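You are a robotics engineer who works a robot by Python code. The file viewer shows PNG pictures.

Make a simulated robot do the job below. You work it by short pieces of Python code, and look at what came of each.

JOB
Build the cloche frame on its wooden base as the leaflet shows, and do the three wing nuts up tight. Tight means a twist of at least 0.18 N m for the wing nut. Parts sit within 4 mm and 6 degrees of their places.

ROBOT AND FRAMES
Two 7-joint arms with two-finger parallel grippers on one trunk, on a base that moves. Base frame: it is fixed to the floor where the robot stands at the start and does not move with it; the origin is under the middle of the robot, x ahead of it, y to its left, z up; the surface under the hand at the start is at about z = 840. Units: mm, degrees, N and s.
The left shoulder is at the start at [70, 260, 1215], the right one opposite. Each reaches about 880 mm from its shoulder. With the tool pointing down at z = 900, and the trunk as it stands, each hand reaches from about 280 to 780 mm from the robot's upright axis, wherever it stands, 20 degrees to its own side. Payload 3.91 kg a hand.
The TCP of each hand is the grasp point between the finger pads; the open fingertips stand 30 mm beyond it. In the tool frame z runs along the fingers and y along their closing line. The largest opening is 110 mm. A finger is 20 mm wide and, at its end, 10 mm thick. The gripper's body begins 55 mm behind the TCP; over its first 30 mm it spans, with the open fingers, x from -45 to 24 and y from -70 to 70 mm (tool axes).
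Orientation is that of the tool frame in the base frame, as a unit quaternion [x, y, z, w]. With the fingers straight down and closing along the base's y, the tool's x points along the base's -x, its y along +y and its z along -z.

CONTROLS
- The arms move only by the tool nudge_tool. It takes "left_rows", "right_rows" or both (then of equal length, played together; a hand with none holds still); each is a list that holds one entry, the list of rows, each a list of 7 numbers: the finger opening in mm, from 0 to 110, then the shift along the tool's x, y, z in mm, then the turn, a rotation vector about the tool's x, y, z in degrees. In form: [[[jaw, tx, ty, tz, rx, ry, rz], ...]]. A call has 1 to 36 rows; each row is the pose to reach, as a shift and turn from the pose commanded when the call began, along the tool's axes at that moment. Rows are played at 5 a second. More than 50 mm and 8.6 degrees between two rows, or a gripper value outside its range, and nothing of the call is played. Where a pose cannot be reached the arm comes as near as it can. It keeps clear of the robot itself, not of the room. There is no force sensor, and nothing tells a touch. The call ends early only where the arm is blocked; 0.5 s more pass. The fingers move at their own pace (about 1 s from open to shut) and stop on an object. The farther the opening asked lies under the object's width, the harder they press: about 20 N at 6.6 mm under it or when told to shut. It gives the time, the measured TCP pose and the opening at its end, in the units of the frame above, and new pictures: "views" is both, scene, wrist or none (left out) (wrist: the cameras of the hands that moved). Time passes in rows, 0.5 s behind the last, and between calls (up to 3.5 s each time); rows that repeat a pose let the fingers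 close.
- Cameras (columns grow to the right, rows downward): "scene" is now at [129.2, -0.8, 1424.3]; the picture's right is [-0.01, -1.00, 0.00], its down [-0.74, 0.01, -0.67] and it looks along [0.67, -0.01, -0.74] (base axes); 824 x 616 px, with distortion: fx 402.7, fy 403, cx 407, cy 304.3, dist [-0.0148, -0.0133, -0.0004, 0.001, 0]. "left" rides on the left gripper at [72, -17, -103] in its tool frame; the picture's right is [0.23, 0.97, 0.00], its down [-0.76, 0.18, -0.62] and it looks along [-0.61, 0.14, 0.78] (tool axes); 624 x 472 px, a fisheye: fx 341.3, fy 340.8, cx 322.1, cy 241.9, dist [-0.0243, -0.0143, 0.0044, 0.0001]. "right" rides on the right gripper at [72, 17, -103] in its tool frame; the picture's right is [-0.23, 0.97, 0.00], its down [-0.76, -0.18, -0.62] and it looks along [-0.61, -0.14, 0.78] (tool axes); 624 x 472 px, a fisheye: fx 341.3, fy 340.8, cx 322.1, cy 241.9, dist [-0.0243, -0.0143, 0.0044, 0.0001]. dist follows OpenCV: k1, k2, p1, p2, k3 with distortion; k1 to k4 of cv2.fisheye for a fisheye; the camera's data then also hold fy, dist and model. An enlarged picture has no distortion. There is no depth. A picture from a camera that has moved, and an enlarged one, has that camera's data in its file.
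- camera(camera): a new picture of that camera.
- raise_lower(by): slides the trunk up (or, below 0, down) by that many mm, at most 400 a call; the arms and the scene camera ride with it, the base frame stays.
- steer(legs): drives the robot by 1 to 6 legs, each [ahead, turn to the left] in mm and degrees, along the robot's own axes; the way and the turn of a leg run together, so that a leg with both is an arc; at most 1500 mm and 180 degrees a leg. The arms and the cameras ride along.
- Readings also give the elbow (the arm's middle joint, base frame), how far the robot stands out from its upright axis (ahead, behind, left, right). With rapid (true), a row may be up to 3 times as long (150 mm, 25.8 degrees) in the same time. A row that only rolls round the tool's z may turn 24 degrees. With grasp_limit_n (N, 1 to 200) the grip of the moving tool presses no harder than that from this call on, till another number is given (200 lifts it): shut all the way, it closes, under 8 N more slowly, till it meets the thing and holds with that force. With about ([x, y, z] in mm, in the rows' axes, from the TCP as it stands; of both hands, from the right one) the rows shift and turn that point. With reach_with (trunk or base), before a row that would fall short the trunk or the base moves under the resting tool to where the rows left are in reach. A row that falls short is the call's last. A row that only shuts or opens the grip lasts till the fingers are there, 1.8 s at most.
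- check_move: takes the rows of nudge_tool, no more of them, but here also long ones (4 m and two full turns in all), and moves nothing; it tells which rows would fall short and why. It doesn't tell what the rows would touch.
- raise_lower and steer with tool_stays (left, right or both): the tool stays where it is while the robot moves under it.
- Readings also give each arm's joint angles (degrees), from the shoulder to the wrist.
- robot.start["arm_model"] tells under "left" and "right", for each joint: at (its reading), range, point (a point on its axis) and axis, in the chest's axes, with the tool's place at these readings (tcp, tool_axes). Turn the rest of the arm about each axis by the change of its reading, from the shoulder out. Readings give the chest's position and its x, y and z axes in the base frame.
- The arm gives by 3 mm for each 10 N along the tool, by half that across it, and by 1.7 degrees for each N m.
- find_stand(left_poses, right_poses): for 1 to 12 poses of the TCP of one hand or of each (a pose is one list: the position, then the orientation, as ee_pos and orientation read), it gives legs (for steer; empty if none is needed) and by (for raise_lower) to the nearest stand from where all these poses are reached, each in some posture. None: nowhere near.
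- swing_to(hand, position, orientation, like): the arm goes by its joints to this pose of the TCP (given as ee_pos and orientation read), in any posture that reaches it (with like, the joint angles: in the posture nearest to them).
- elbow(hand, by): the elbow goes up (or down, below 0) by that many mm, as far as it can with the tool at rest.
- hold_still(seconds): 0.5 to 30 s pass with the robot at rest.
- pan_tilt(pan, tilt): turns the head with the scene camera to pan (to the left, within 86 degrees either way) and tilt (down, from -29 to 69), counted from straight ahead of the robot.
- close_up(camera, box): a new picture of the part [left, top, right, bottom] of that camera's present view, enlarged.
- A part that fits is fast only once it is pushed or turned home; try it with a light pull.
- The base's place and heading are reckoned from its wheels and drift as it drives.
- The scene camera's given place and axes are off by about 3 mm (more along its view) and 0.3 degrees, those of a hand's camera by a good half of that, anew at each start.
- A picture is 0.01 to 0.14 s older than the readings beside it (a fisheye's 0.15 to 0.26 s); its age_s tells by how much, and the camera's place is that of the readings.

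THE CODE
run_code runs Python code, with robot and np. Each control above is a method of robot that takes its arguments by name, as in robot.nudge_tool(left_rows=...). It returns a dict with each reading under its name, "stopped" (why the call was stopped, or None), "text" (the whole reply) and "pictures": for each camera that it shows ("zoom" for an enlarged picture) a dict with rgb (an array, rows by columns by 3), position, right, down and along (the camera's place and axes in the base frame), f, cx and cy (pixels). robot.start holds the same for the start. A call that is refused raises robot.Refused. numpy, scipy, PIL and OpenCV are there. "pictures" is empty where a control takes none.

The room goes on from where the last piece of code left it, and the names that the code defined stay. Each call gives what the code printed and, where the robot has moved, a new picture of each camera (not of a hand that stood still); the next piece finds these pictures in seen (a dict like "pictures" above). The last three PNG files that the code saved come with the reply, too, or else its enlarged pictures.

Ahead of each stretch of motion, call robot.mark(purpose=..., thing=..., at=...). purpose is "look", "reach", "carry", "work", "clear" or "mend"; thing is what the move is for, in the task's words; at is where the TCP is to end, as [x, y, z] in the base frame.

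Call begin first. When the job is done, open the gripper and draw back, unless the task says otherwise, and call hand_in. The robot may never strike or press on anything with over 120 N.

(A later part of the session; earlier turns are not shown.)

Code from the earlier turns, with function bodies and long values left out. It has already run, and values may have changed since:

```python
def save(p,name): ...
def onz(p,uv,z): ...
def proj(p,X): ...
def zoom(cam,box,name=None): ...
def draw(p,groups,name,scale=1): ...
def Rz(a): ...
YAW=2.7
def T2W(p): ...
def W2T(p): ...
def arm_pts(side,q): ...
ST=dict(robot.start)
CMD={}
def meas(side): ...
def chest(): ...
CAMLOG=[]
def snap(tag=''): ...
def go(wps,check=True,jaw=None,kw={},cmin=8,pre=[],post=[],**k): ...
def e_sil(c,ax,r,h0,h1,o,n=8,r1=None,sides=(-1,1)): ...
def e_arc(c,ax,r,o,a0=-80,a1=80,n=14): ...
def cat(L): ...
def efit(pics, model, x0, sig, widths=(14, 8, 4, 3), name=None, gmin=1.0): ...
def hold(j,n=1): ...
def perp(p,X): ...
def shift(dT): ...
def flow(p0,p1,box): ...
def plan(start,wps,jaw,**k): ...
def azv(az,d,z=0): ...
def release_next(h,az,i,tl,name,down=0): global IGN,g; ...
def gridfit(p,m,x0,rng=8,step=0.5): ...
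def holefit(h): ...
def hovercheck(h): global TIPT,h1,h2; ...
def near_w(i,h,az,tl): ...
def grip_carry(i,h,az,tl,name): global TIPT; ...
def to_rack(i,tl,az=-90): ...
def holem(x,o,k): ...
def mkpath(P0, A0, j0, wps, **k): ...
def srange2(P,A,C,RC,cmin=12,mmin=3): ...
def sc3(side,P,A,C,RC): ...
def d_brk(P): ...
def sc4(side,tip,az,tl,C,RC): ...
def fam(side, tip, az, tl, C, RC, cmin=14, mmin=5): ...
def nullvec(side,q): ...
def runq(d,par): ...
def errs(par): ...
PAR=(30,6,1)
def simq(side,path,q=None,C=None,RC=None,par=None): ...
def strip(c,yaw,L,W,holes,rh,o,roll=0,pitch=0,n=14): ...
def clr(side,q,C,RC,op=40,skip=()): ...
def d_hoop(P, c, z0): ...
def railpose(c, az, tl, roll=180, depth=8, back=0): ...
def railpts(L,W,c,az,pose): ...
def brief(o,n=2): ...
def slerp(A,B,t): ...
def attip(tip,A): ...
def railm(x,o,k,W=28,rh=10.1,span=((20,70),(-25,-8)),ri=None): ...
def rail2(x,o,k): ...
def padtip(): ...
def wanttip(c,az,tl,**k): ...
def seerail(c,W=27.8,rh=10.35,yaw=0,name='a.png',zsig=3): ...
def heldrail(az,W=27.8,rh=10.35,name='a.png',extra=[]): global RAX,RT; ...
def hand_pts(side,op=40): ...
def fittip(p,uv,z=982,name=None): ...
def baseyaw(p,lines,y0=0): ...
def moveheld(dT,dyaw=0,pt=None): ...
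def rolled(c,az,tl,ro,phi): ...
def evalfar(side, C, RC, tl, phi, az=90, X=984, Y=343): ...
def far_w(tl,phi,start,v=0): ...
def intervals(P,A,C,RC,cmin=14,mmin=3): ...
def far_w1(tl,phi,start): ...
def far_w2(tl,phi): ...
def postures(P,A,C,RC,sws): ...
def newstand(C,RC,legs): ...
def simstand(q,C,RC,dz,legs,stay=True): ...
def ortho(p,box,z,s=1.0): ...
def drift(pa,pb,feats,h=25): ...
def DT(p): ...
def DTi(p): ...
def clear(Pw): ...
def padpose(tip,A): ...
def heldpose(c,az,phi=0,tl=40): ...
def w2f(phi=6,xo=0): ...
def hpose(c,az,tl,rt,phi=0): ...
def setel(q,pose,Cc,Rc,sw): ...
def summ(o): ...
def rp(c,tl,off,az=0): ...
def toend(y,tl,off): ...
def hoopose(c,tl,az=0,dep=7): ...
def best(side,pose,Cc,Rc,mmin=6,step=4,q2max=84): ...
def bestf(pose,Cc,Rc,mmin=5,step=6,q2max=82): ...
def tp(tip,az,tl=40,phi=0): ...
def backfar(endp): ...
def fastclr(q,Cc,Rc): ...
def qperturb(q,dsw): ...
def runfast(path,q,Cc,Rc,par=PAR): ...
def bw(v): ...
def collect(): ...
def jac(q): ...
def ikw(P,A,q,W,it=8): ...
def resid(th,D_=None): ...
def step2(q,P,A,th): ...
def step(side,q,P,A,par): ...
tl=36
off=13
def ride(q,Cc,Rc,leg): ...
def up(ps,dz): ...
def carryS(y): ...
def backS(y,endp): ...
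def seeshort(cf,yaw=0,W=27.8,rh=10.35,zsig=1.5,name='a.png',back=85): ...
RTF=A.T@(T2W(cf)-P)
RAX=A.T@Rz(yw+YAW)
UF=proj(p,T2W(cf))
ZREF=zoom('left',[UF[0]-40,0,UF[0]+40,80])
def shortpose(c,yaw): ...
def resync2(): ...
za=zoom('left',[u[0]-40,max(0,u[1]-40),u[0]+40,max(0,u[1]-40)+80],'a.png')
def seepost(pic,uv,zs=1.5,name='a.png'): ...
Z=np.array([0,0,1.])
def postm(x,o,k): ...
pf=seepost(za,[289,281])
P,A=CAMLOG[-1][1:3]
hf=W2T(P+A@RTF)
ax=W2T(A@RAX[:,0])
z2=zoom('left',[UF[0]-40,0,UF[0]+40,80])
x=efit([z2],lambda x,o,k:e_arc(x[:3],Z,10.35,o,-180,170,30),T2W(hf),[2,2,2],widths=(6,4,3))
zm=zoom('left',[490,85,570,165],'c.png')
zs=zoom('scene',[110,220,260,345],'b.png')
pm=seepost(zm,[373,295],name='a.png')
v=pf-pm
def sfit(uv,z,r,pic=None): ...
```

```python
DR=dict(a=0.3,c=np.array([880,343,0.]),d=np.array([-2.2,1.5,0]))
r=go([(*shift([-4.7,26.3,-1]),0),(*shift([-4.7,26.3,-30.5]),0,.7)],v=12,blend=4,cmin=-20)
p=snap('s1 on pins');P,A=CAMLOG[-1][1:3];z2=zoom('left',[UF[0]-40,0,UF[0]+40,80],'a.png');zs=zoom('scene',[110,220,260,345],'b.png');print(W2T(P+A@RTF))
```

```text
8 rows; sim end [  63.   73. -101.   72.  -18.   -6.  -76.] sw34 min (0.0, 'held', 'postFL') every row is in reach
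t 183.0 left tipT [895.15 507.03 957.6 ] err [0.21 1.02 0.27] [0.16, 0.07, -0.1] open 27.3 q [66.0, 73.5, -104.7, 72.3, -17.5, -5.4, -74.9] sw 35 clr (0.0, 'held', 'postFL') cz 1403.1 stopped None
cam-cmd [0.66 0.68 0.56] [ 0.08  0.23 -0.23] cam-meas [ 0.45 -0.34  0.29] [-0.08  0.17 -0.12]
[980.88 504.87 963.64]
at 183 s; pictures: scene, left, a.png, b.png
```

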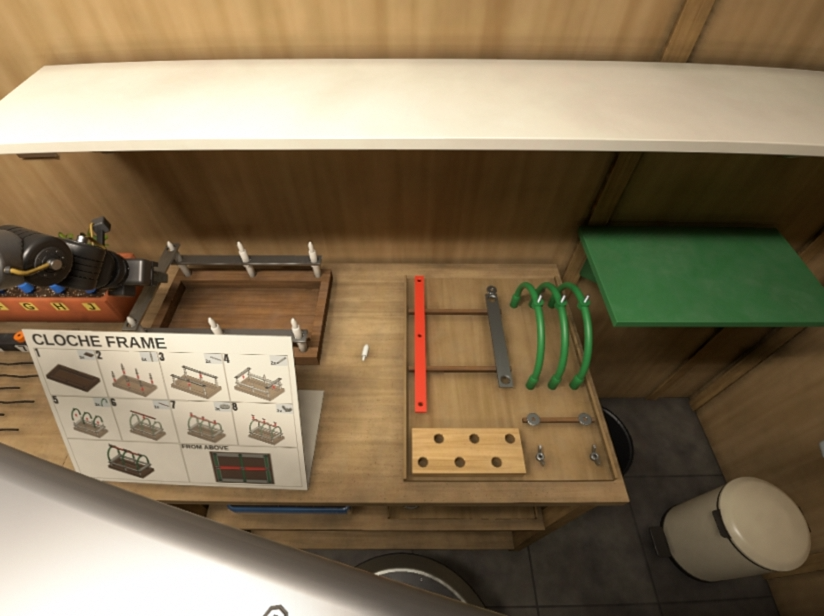

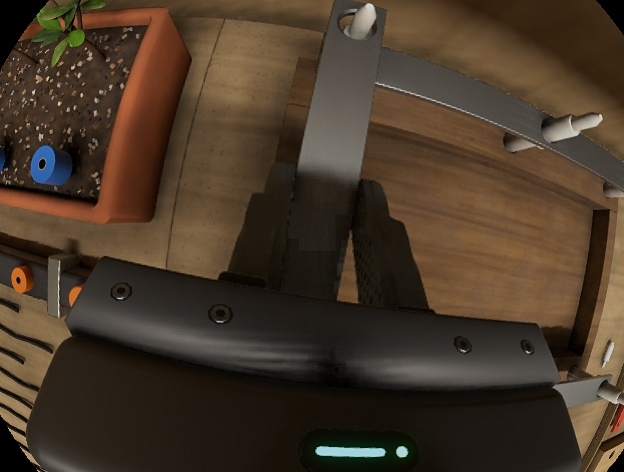

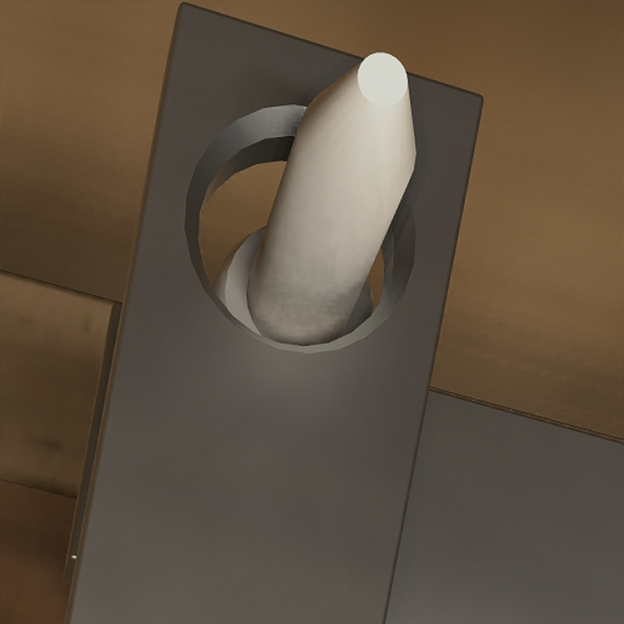

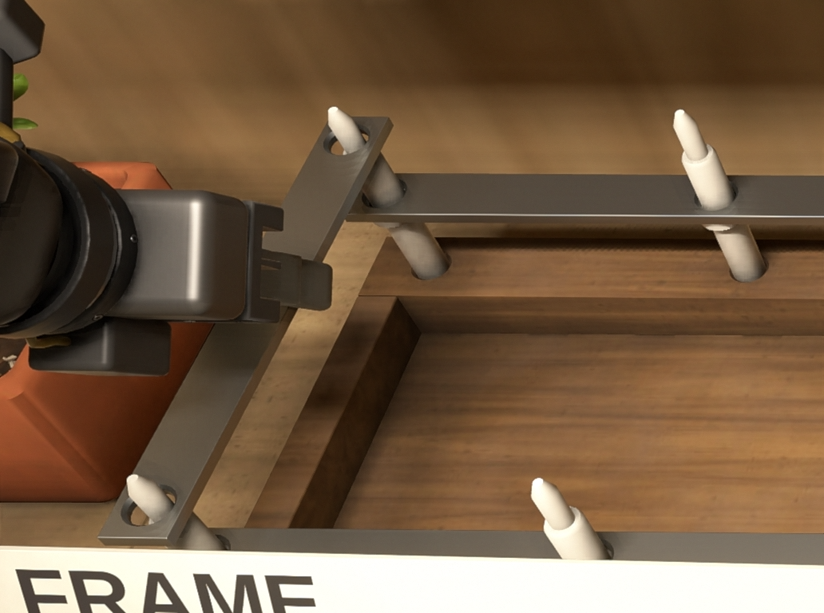

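```python
def pinm(x,o,k):
    c=np.array(x[:3]);return cat([e_arc(c,Z,2,o,-180,160,14),e_sil(c,Z,5,-17,-10,o,6)])
x=efit([z2],pinm,onz(z2,[383,79],982),[3,3,1.5],widths=(6,4,3),name='a.png');pf=W2T(x)
x=efit([z2],lambda x,o,k:e_arc(x[:3],Z,10.35,o,-120,120,30),P+A@RTF,[2,2,2],widths=(6,4,3));hf=W2T(x);print(pf,hf,pf-hf)
dzr=pf[2]-hf[2]
nl=W2T(onz(zs,[132,478],980));fl=W2T(onz(zs,[333,110],980));hn=sfit([149,505],980-dzr,10.35);hf_=sfit([347,139],980-dzr,10.35);print(nl-hn,fl-hf_)
```

```text
fit n 26 med 0.22 inl 1.00 sd [0.35 0.06 0.42]
  fit n 30 med 0.23 inl 1.00 sd [0.15 0.03 0.22]
[981.67 502.62 979.82] [981.22 504.63 962.9 ] [ 0.45 -2.02 16.93]
  fit n 22 med 0.20 inl 0.91 sd [0.12 0.13 0.01]
  fit n 24 med 0.31 inl 0.92 sd [0.17 0.14 0.01]
[ 1.08 -2.17 16.93] [ 1.63 -1.09 16.93]
at 183 s; pictures: a.png
```

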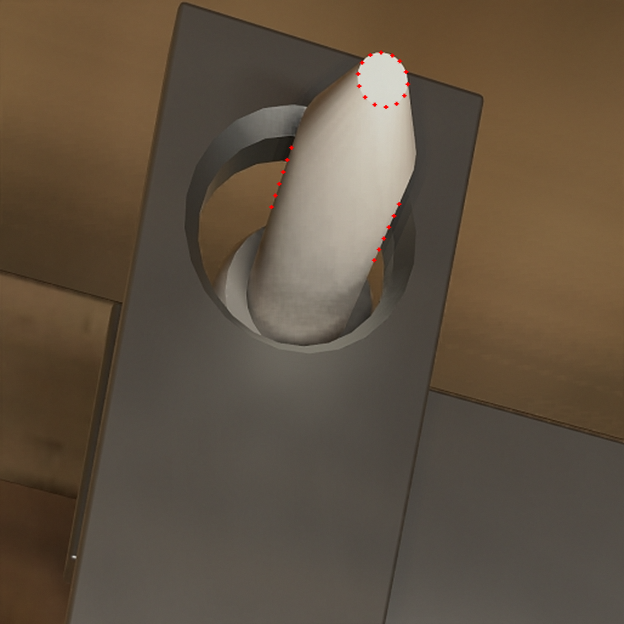

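```python
r=go([(*moveheld([0.5,-2.3,-1],0.3),0,.5),(*moveheld([0.5,-2.3,-15],0.3),0)],v=7,blend=2,cmin=-20)
p=snap('s1 over shoulders');P,A=CAMLOG[-1][1:3];z2=zoom('left',[UF[0]-40,0,UF[0]+40,80],'a.png');zs=zoom('scene',[110,220,260,345],'b.png');print(W2T(P+A@RTF))
```

```text
5 rows; sim end [  64.   72. -105.   71.  -15.   -6.  -74.] sw36 min (0.0, 'held', 'postFL') every row is in reach
t 184.3 left tipT [895.87 503.22 940.2 ] err [ 0.43 -0.63 -2.13] [0.13, 0.07, 0.07] open 27.3 q [63.8, 71.8, -104.8, 70.5, -15.5, -5.6, -74.0] sw 36 clr (0.0, 'held', 'postFL') cz 1403.1 stopped None
cam-cmd [-0.15  0.04 -1.26] [ 0.15  0.15 -0.09] cam-meas [-0.58  0.67  0.87] [ 0.02  0.08 -0.16]
[980.61 502.74 946.99]
at 184 s; pictures: scene, left, a.png, b.png
```

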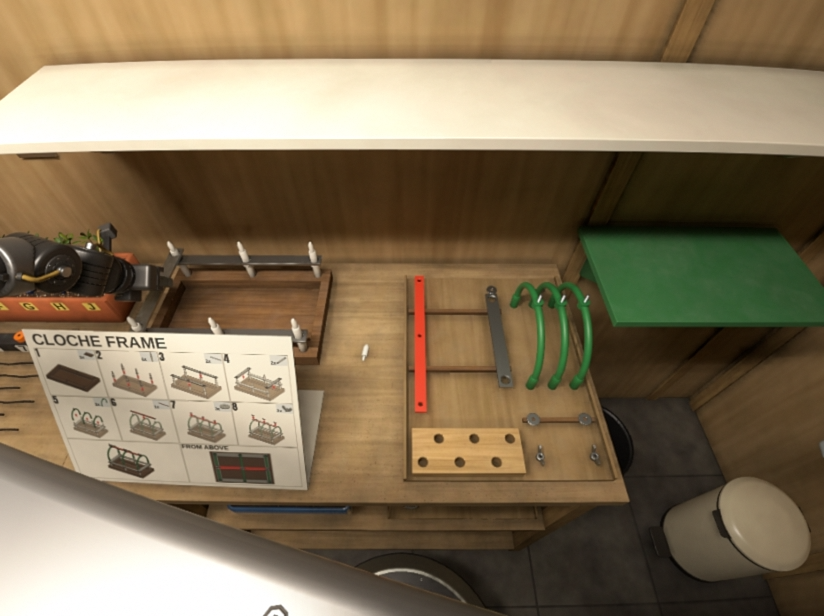

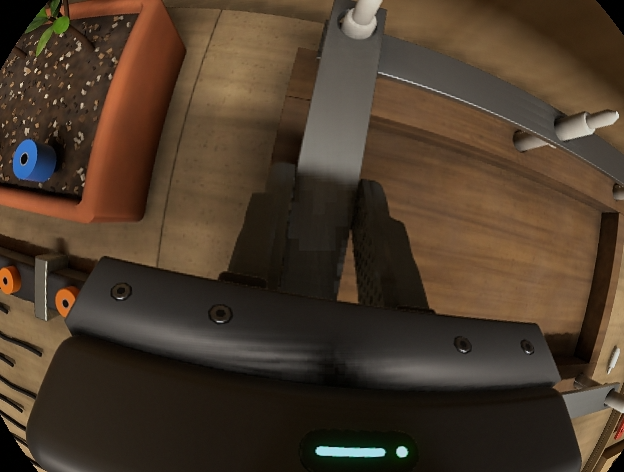

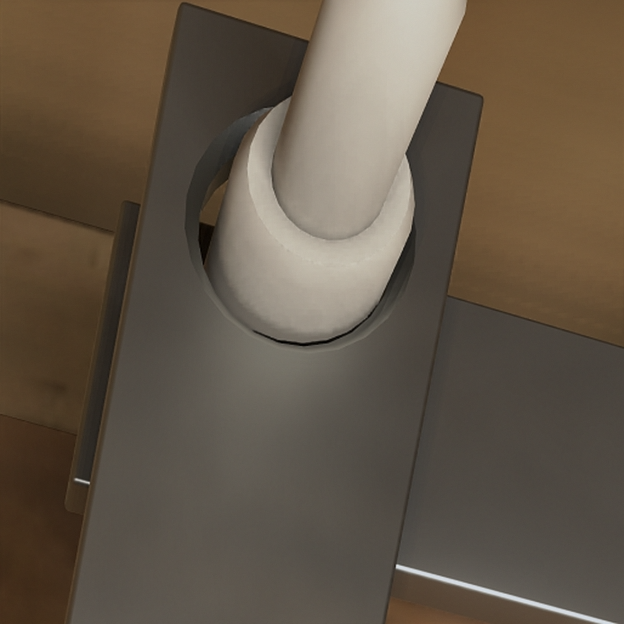

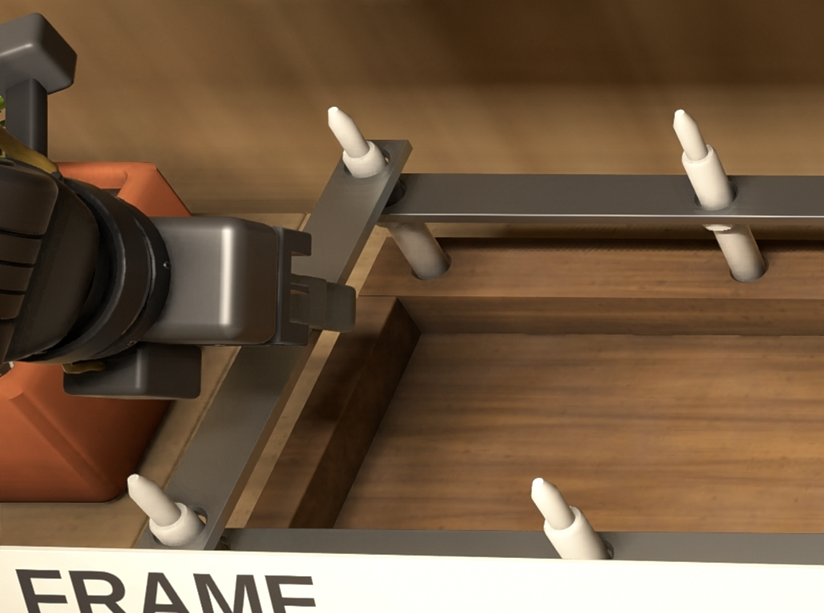

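```python
HELD=None
r=go([(*shift([0,0,-17.5]),0)],v=8,cmin=8)
p=snap('s1 seated');P,A=CAMLOG[-1][1:3];z2=zoom('left',[UF[0]-40,0,UF[0]+40,80],'a.png');zs=zoom('scene',[110,220,260,345],'b.png');print(W2T(P+A@RTF))
q=np.array(ST['left_joint angles']);C,RC=chest();print(clr('left',q,C,RC,28,skip={('body','postNL')}))
```

```text
5 rows; sim end [  61.   70. -105.   68.  -13.   -5.  -73.] sw38 min (16.6, 'body', 'postNL') every row is in reach
t 185.7 left tipT [896.14 504.58 927.5 ] err [0.7  0.86 2.67] [-0.05, 0.06, -0.11] open 27.3 q [61.5, 70.2, -104.9, 67.9, -13.2, -4.6, -73.6] sw 38 clr (16.9, 'body', 'postNL') cz 1402.1 stopped None
cam-cmd [-0.69  1.05  1.39] [-0.   -0.03 -0.04] cam-meas [-1.4   0.19 -1.27] [ 0.05 -0.09  0.07]
[980.12 503.8  932.45]
(29.3, 'fl', 'postNL')
at 186 s; pictures: scene, left, a.png, b.png
```

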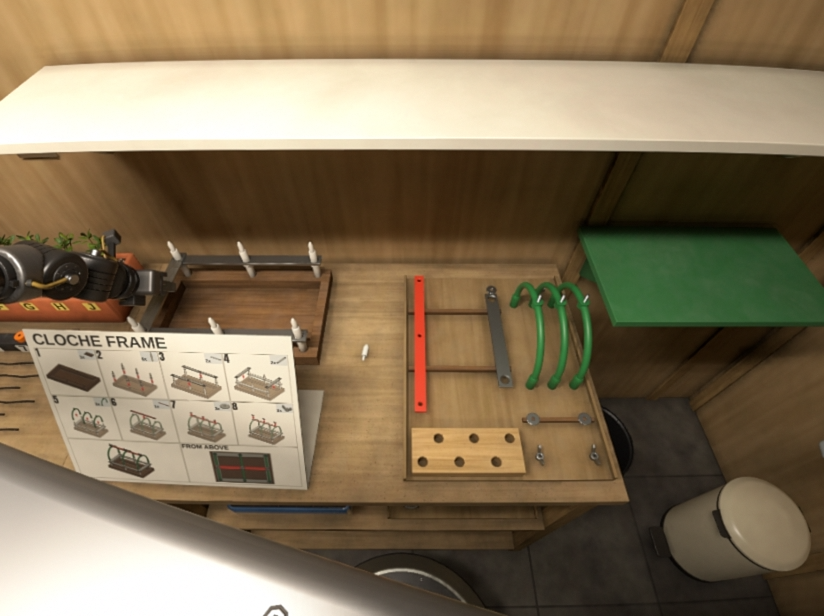

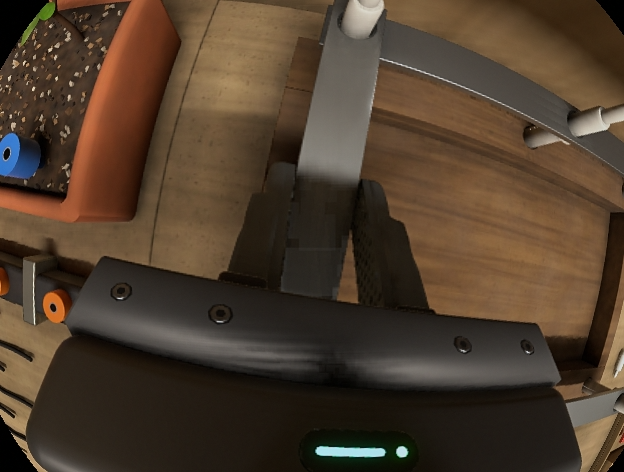

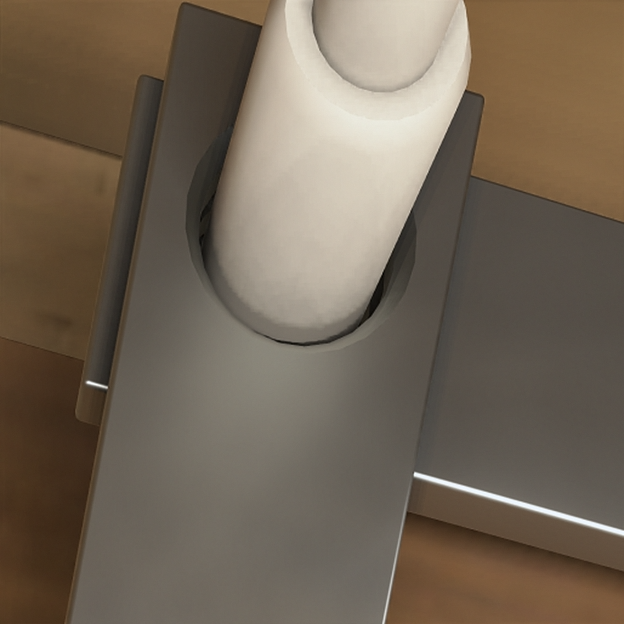

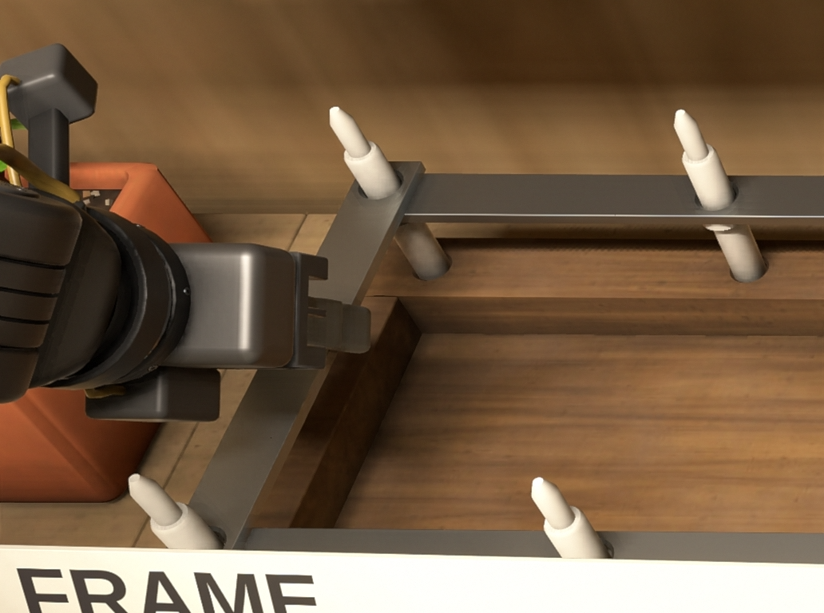

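```python
zh=zoom('scene',[20,200,190,330]);P,A=meas('left');hp=hand_pts('left',27.3)
P=P+T2W([-2,6,-2])*0
Pq,Aq,o=arm_pts('left',q)
draw(zh,[hp['cam']@A.T+P,hp['body']@A.T+P,hp['fing']@A.T+P,o['w6']@RC.T+C,o['w5']@RC.T+C],'a.png');save(zh,'b.png')
```

```text
at 186 s; pictures: a.png, b.png
```

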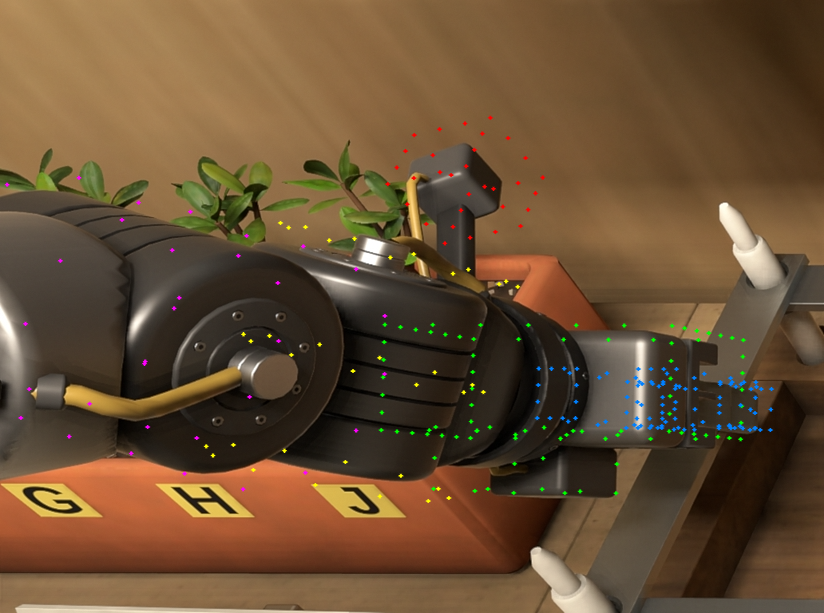

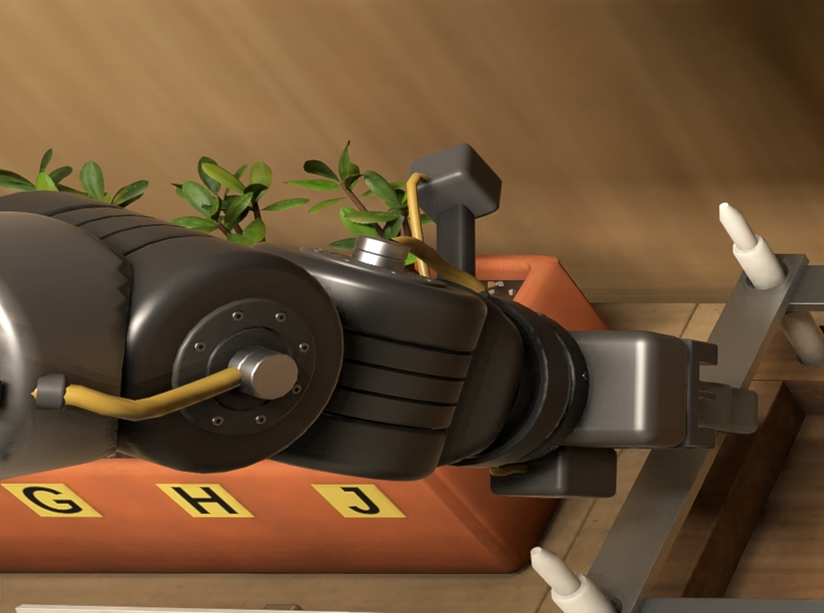

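```python
HELD=None;IGN=set();P0,A0=CMD['left'];pk2=rp([807,-205,864],tl,off)
w=[(P0+[0,0,28],A0,36,.7),(*rp([868,450,985],tl,off),36),(*rp([858,120,992],tl,off),88),(*rp([825,-110,935],tl,off),88),(*up(pk2,42),88),(*up(pk2,18),88,.5)]
for par in(PAR,'th'):o=simq('left',plan(CMD['left'],w,36,v=40),par=par);brief(o)
robot.mark(purpose='reach',thing='second short rail',at=pk2[0].round().tolist())
r=go(w,v=40,jaw=36,pre=hold(36),cmin=8)
p=snap('above s2');cf,yw=seeshort([912,-233,866],back=60);cm=cf-azv(yw,105-off)-[0,0,2.5];print('want',wanttip(cm,yw,tl),'have',padtip())
zs=zoom('scene',[440,250,600,410],'b.png')
```

```text
19body/postNL 50body/postNL 60w6/leaf 52w5/lamp 44w5/lamp 38w5/lamp 45fore/shelf 41elb/shelf 50elb/shelf 70fing/hoop0 17body/hoop0 15body/hoop0
    end [  62.  -14. -101.   35.  -45.  -44.  -36.] sw19 maxerr 0.0 min margin 9 min (15.1, 'body', 'hoop0')
    19body/postNL 50body/postNL 59w5/lamp 51w5/lamp 43w5/lamp 37w5/lamp 43w5/lamp 39elb/shelf 48elb/shelf 70fing/hoop0 17body/hoop0 15body/hoop0
    end [  62.  -14. -100.   36.  -45.  -45.  -37.] sw18 maxerr 0.0 min margin 9 min (15.1, 'body', 'hoop0')
24 rows; sim end [  62.  -14. -101.   35.  -45.  -44.  -36.] sw19 min (15.1, 'body', 'hoop0') every row is in reach
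t 191.4 left tipT [ 824.45 -204.5   880.08] err [-1.1   0.37  0.15] [0.13, -0.14, 0.24] open 88.5 q [61.4, -14.3, -100.4, 35.4, -44.4, -44.9, -36.6] sw 18 clr (15.6, 'body', 'hoop0') cz 1406.5 stopped None
cam-cmd [-1.53  0.76  1.06] [ 0.02 -0.07  0.16] cam-meas [-0.42  0.39  0.91] [-0.11  0.07 -0.08]
  fit n 105 med 0.40 inl 0.82 sd [0.17 0.06 0.23 0.04]
far hole [ 915.07 -233.79  864.44] yaw -0.12405408540879614
want [ 828.56 -233.6   859.82] have [ 822.64 -205.28  881.46]
at 191 s; pictures: scene, left, f1.png, a.png, b.png
```

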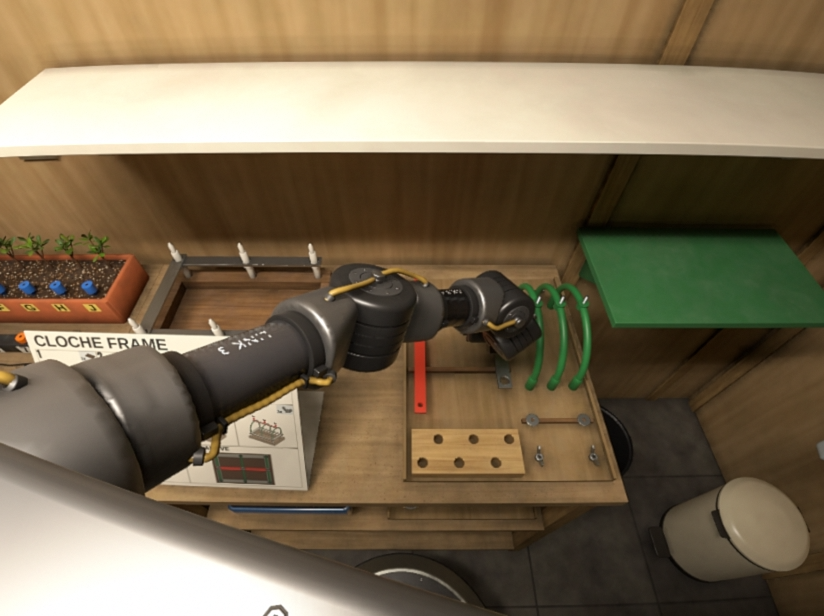

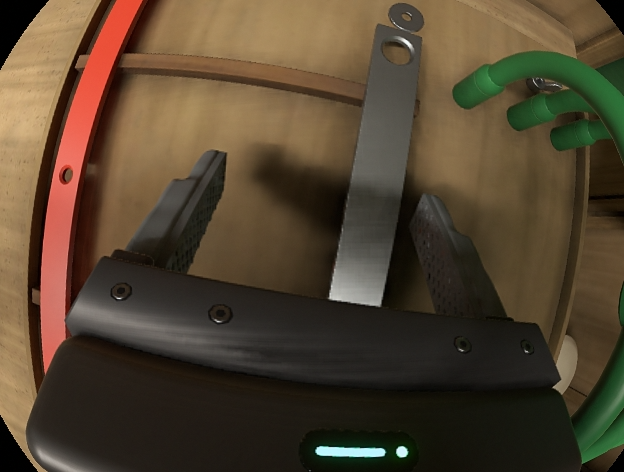

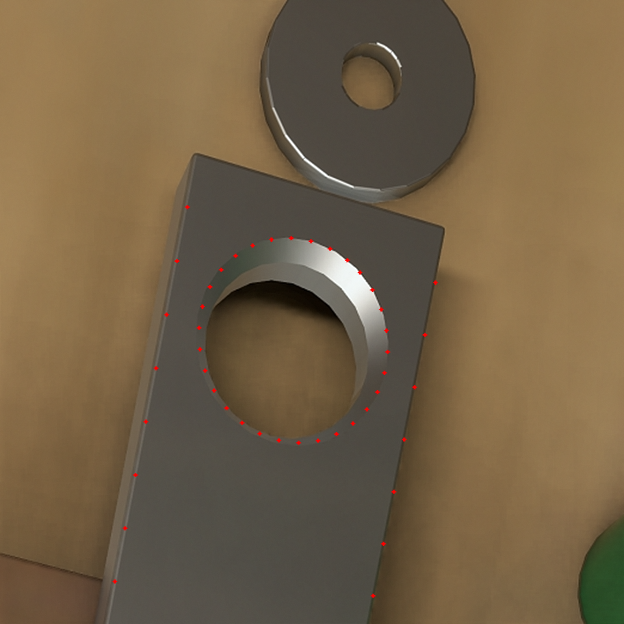

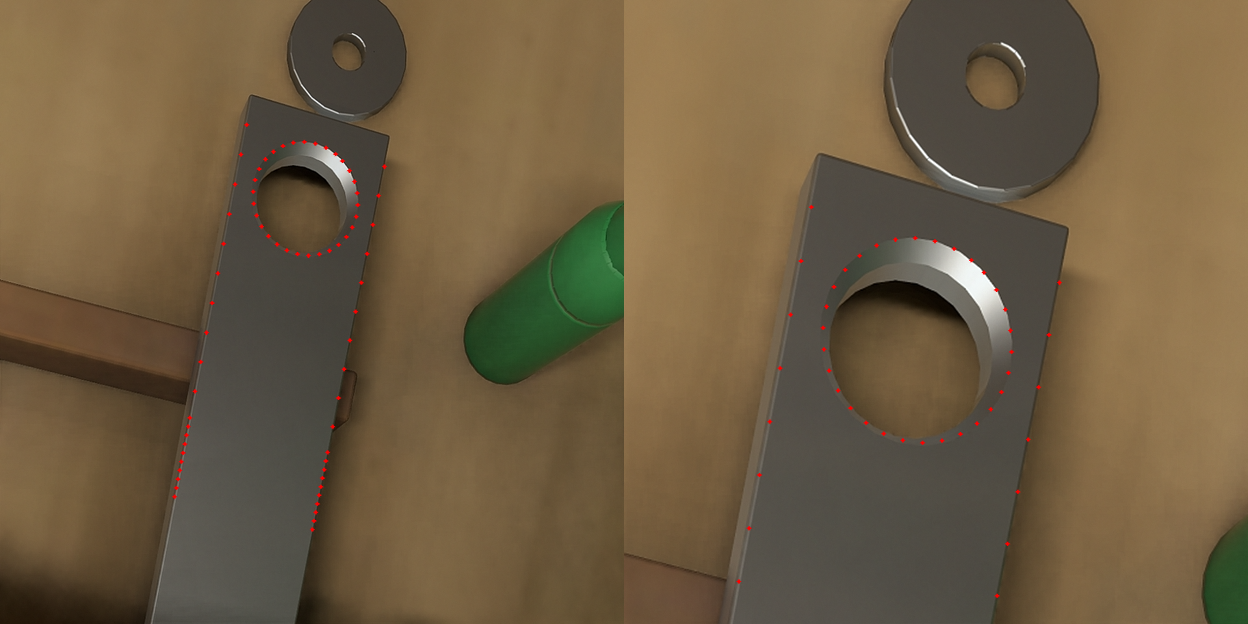

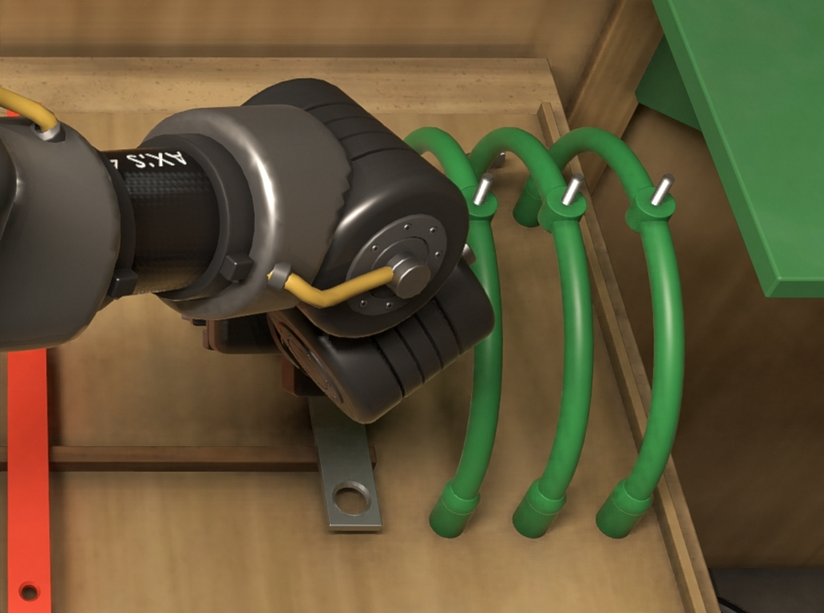

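```python
off=6;cm=cf-azv(yw,105-off)+[-0.6,0,-1.8];d=wanttip(cm,yw,tl)-padtip();d[1]=-2;print(d)
r=go([(*shift([d[0],d[1],-6]),88,.6),(*shift(d),88)],v=9,blend=3,cmin=8,post=[0])
p=snap('gripped s2');z2=zoom('left',[UF[0]-50,0,UF[0]+50,100],'a.png')
```

```text
[ -1.68  -2.   -20.94]
6 rows; sim end [ 58. -17. -99.  27. -37. -43. -45.] sw21 min (13.1, 'body', 'hoop0') every row is in reach
t 193.8 left tipT [ 824.7  -205.68  858.78] err [ 0.82  1.16 -0.21] [0.28, -0.14, 0.16] open 27.6 q [58.5, -17.7, -101.8, 26.0, -38.7, -41.3, -41.9] sw 26 clr (14.1, 'body', 'hoop0') cz 1406.5 stopped None
cam-cmd [-0.56  0.92  0.45] [ 0.21 -0.19  0.19] cam-meas [-1.38 -0.24  0.66] [-0.07 -0.05  0.03]
at 194 s; pictures: scene, left, a.png
```

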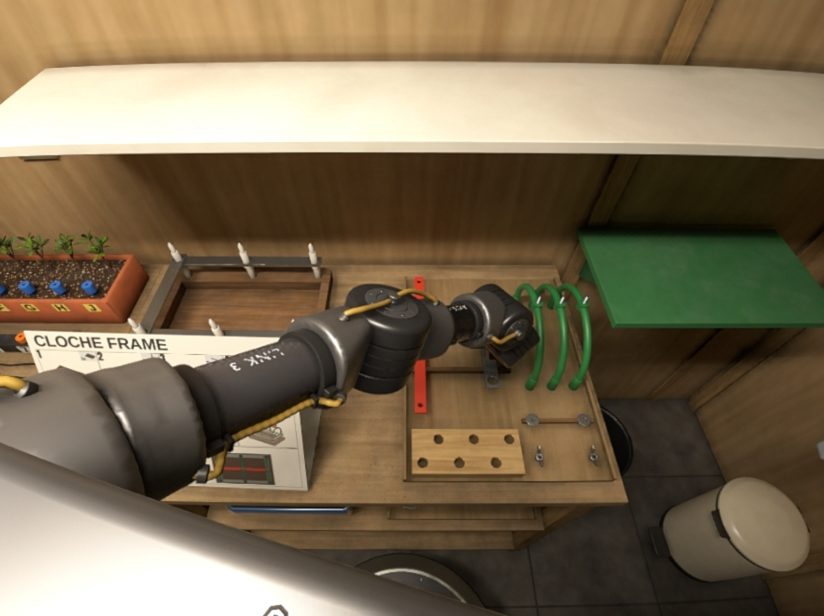

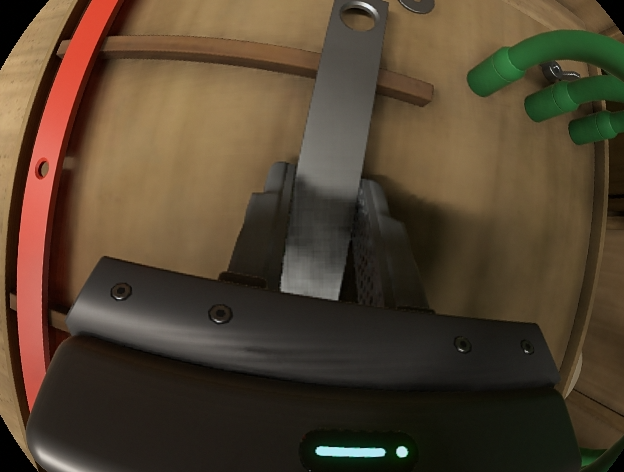

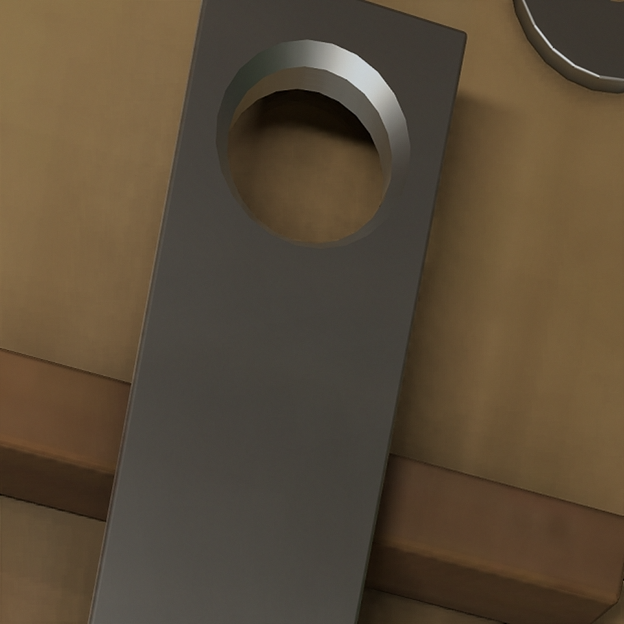

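```python
cf,yw=seeshort(W2T(onz(z2,[313,143],865)),0.1)
P,A=CAMLOG[-1][1:3];RTF=A.T@(T2W(cf)-P);RAX=A.T@Rz(yw+YAW);RT=RTF-105*RAX[:,0];print(RTF,RT)
HELD=railpts(240,28,cf-azv(yw,105)-[0,0,2.5],yw,(P,A));UF=proj(p,T2W(cf));ZREF=zoom('left',[UF[0]-40,0,UF[0]+40,80])
w=[(*shift([0,3,25]),0,.7),(*shortpose([822,-150,925],0),0),(*shortpose([860,40,992],0),0),(*shortpose([875.5,160,994],-.15),0)]
for par in(PAR,'th'):o=simq('left',plan(CMD['left'],w,0,v=34),par=par);brief(o)
robot.mark(purpose='carry',thing='second short rail',at=shortpose([875.5,184,931],0)[0].round().tolist())
r=go(w,v=34,cmin=3)
p=snap('s2 beside pins');u=proj(p,T2W([980.4,184.5,981]));za=zoom('left',[u[0]-40,max(0,u[1]-40),u[0]+40,max(0,u[1]-40)+80],'a.png');print(u)
zs=zoom('scene',[235,220,385,345],'b.png')
```

```text
fit n 97 med 0.42 inl 0.82 sd [0.1  0.02 0.12 0.04]
far hole [ 914.37 -206.64  866.23] yaw 0.3663785111682265
[77.46  0.98 78.29] [-7.27  1.3  16.28]
    14body/hoop0 39body/hoop0 73elb/shelf 51elb/shelf 43elb/shelf 39fore/shelf 33held/postNR 7held/postNR
    end [ 72.  46. -97.  96. -49. -45. -39.] sw17 maxerr 0.0 min margin 7 min (7.8, 'held', 'postNR')
    14body/hoop0 39body/hoop0 66elb/shelf 49elb/shelf 38fore/shelf 28fore/shelf 26fore/shelf 7held/postNR
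    end [  86.   41. -121.   97.  -40.  -40.  -28.] sw34 maxerr 0.0 min margin 6 min (7.8, 'held', 'postNR')
15 rows; sim end [ 72.  46. -97.  96. -49. -45. -39.] sw17 min (7.8, 'held', 'postNR') every row is in reach
t 197.1 left tipT [889.89 163.09 987.63] err [0.49 1.93 0.47] [-0.09, 0.19, -0.17] open 27.6 q [72.5, 46.1, -97.7, 96.2, -48.6, -45.0, -38.5] sw 18 clr (7.4, 'held', 'postNR') cz 1405.6 stopped None
cam-cmd [-0.28  0.68  1.16] [-0.11  0.04 -0.09] cam-meas [-0.78 -1.25  0.69] [-0.02 -0.16  0.08]
[309.23  18.89]
at 197 s; pictures: scene, left, f1.png, a.png, b.png
```

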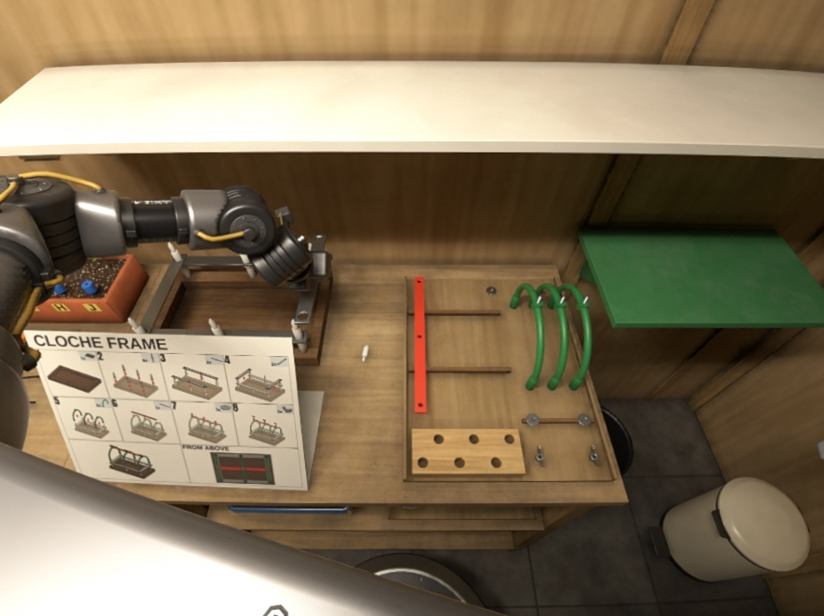

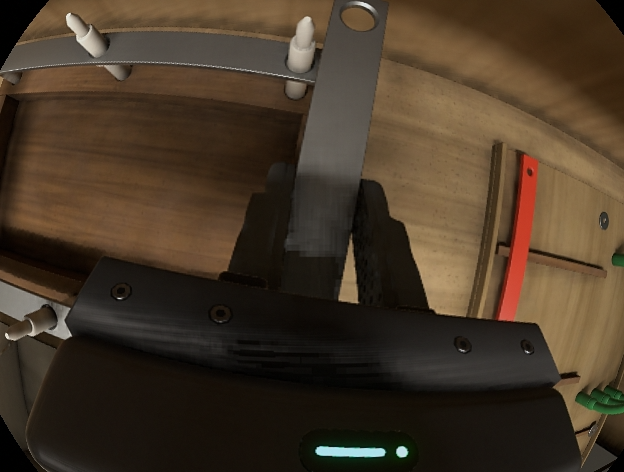

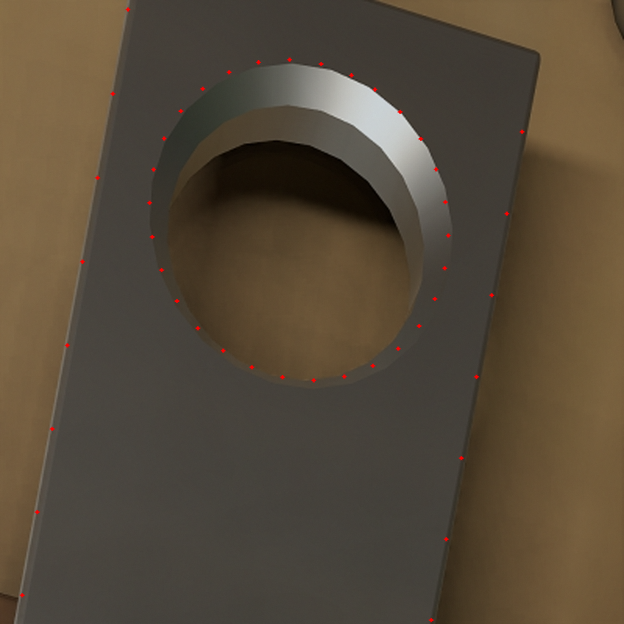

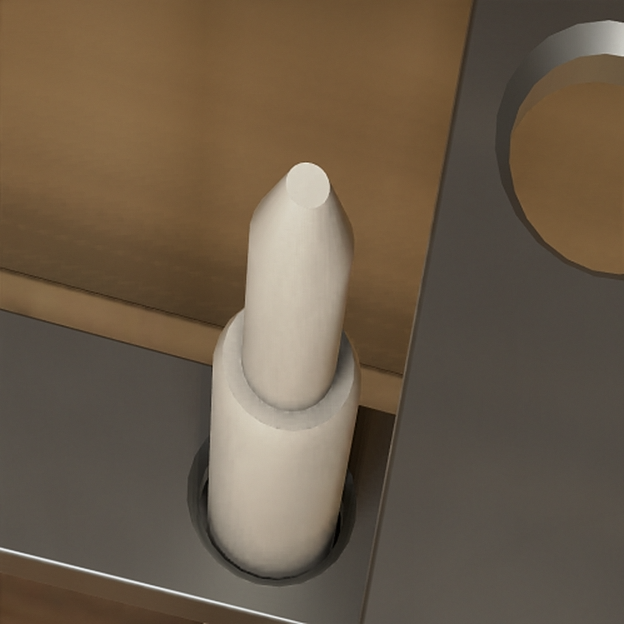

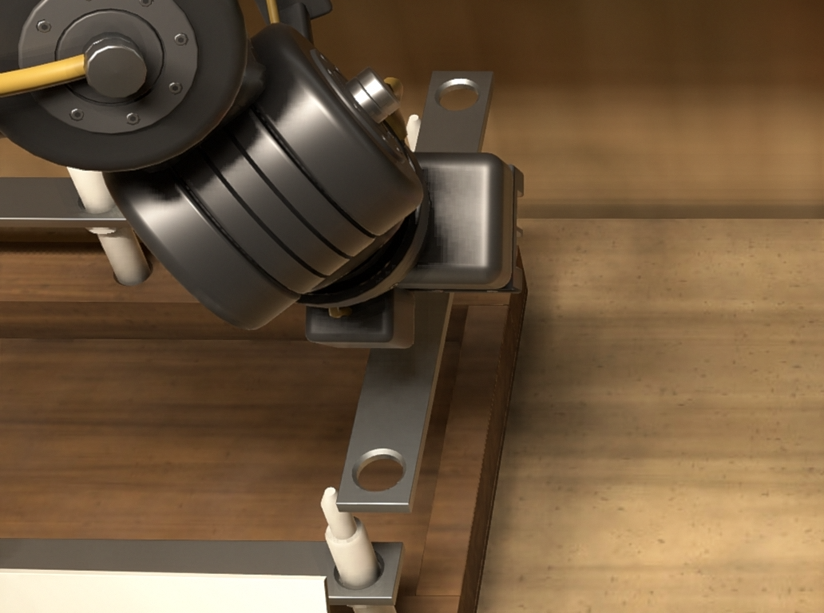

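```python
pf=seepost(za,[308,186]);P,A=CAMLOG[-1][1:3]
z2=zoom('left',[UF[0]-40,0,UF[0]+40,80]);x=efit([z2],lambda x,o,k:e_arc(x[:3],Z,10.35,o,-180,170,30),P+A@RTF,[2,2,2],widths=(6,4,3),name='b.png');hf=W2T(x);print('hole',W2T(P+A@RTF),hf,'d',pf-hf)
dzr=pf[2]-hf[2]
nl=W2T(onz(zs,[330,491],980));fl=W2T(onz(zs,[414,117],980));hn=sfit([379,470],980-dzr,10.35);hf_=sfit([457,94],980-dzr,10.35);print(nl-hn,fl-hf_,np.linalg.norm(hn-hf_),np.linalg.norm(nl-fl))
```

```text
fit n 46 med 0.45 inl 0.96 sd [0.18 0.03 0.28]
post [979.63 185.29 981.38]
  fit n 23 med 0.56 inl 0.70 sd [0.24 0.05 0.29]
hole [980.2  160.21 995.09] [981.03 159.69 993.77] d [ -1.4   25.6  -12.39]
  fit n 24 med 0.24 inl 1.00 sd [0.1  0.1  0.01]
  fit n 22 med 0.17 inl 1.00 sd [0.14 0.12 0.01]
[ -1.52  21.41 -12.39] [ -2.12  21.77 -12.39] 212.3855906381156 211.7793992730359
at 197 s; pictures: a.png, b.png
```

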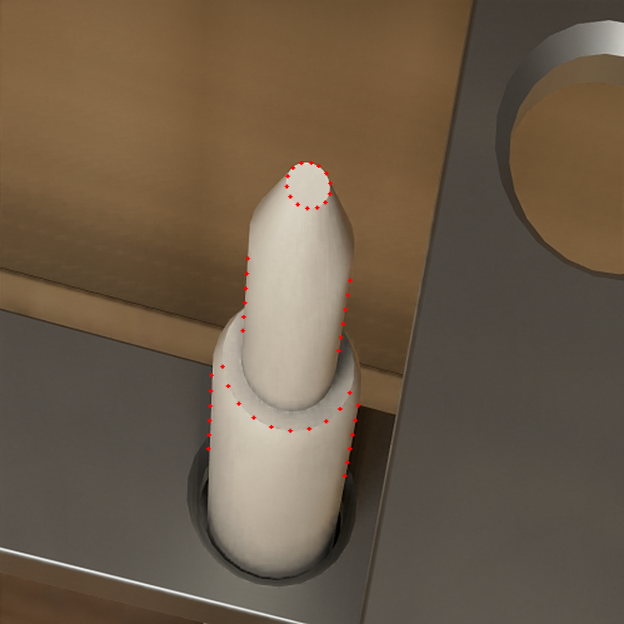

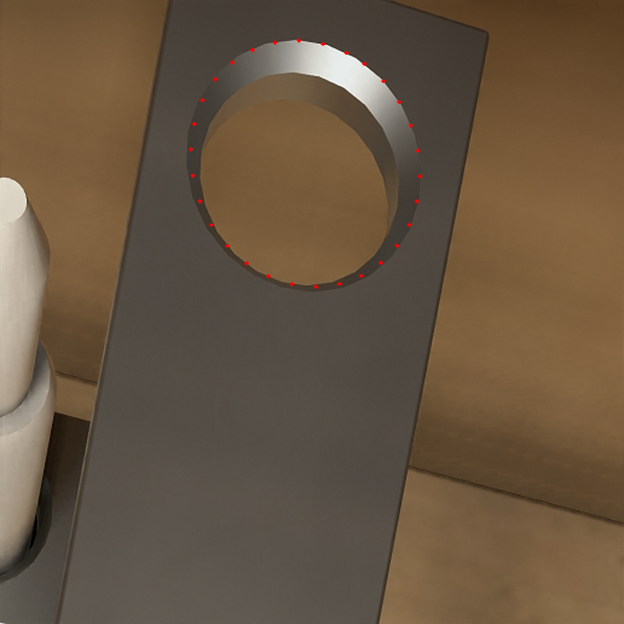

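```python
print(nl,fl,hn,hf_,W2T(zs['position']))
z3=zoom('scene',[285,300,325,340],'a.png');z4=zoom('scene',[295,228,335,268],'b.png')
draw(zs,[T2W(np.array([[770,188,980],[980,188,980],[771,163,992.4],[981,163,992.4]]))],'c.png')
```

```text
[769.83 189.56 980.  ] [981.61 188.67 980.  ] [771.35 168.15 992.39] [983.73 166.9  992.39] [ 317.45  -31.89 1609.5 ]
at 197 s; pictures: a.png, b.png, c.png
```

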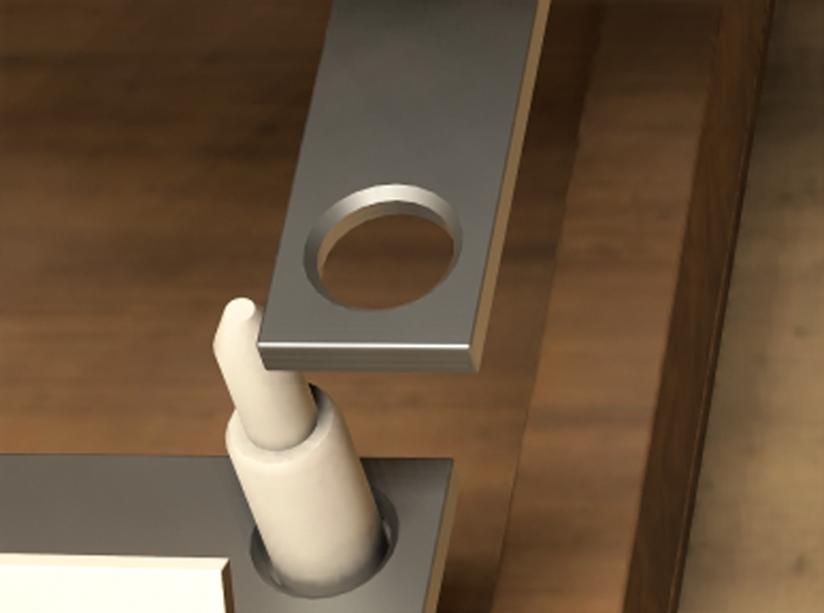

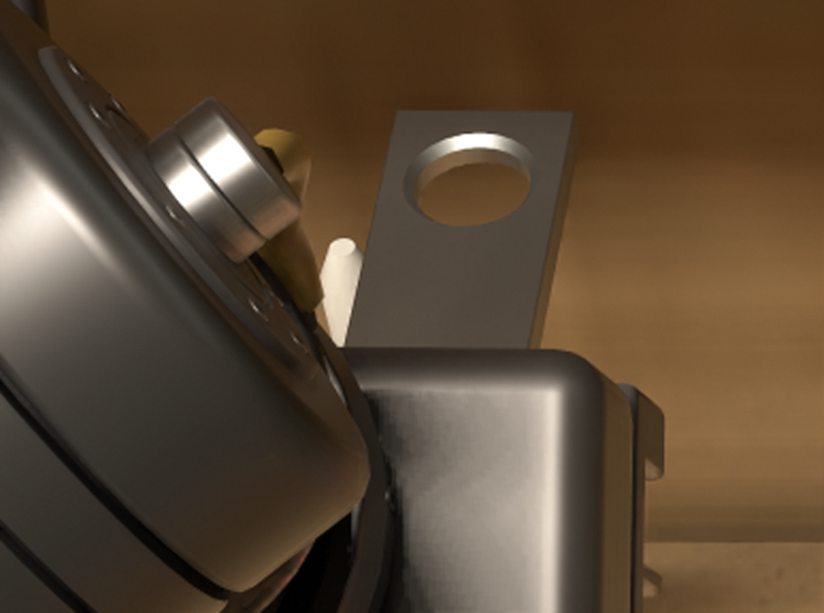

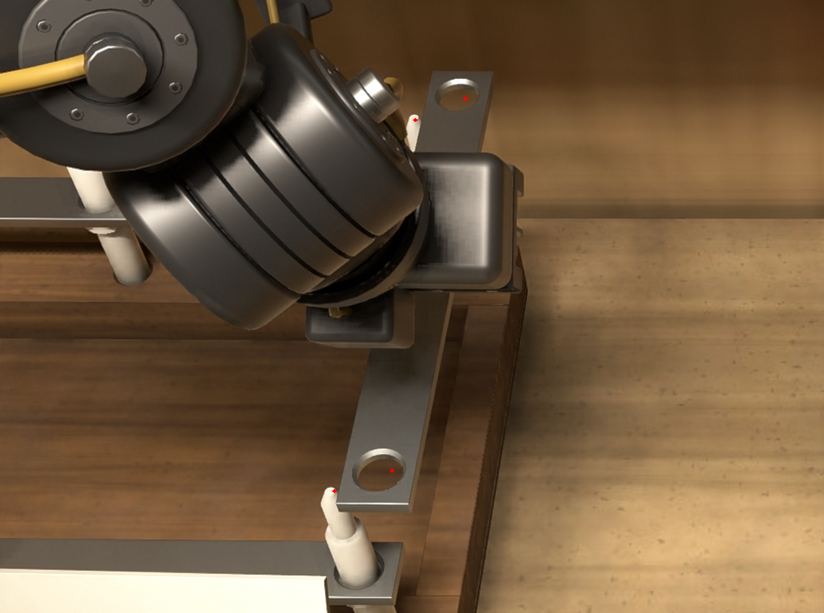

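```python
p=snap('s2 beside, at rest');print(p['age_s']);za2=zoom('left',[u[0]-40,0,u[0]+40,80],'b.png');pf2=seepost(za2,[325,186]);print(pf2-hf)
```

```text
cam-cmd [-0.28  0.68  1.16] [-0.11  0.04 -0.09] cam-meas [-0.78 -1.25  0.69] [-0.02 -0.16  0.08]
0.185
  fit n 29 med 0.55 inl 0.66 sd [0.27 0.03 0.41]
post [978.69 183.78 983.01]
[ -2.34  24.09 -10.75]
at 197 s; pictures: b.png, a.png
```

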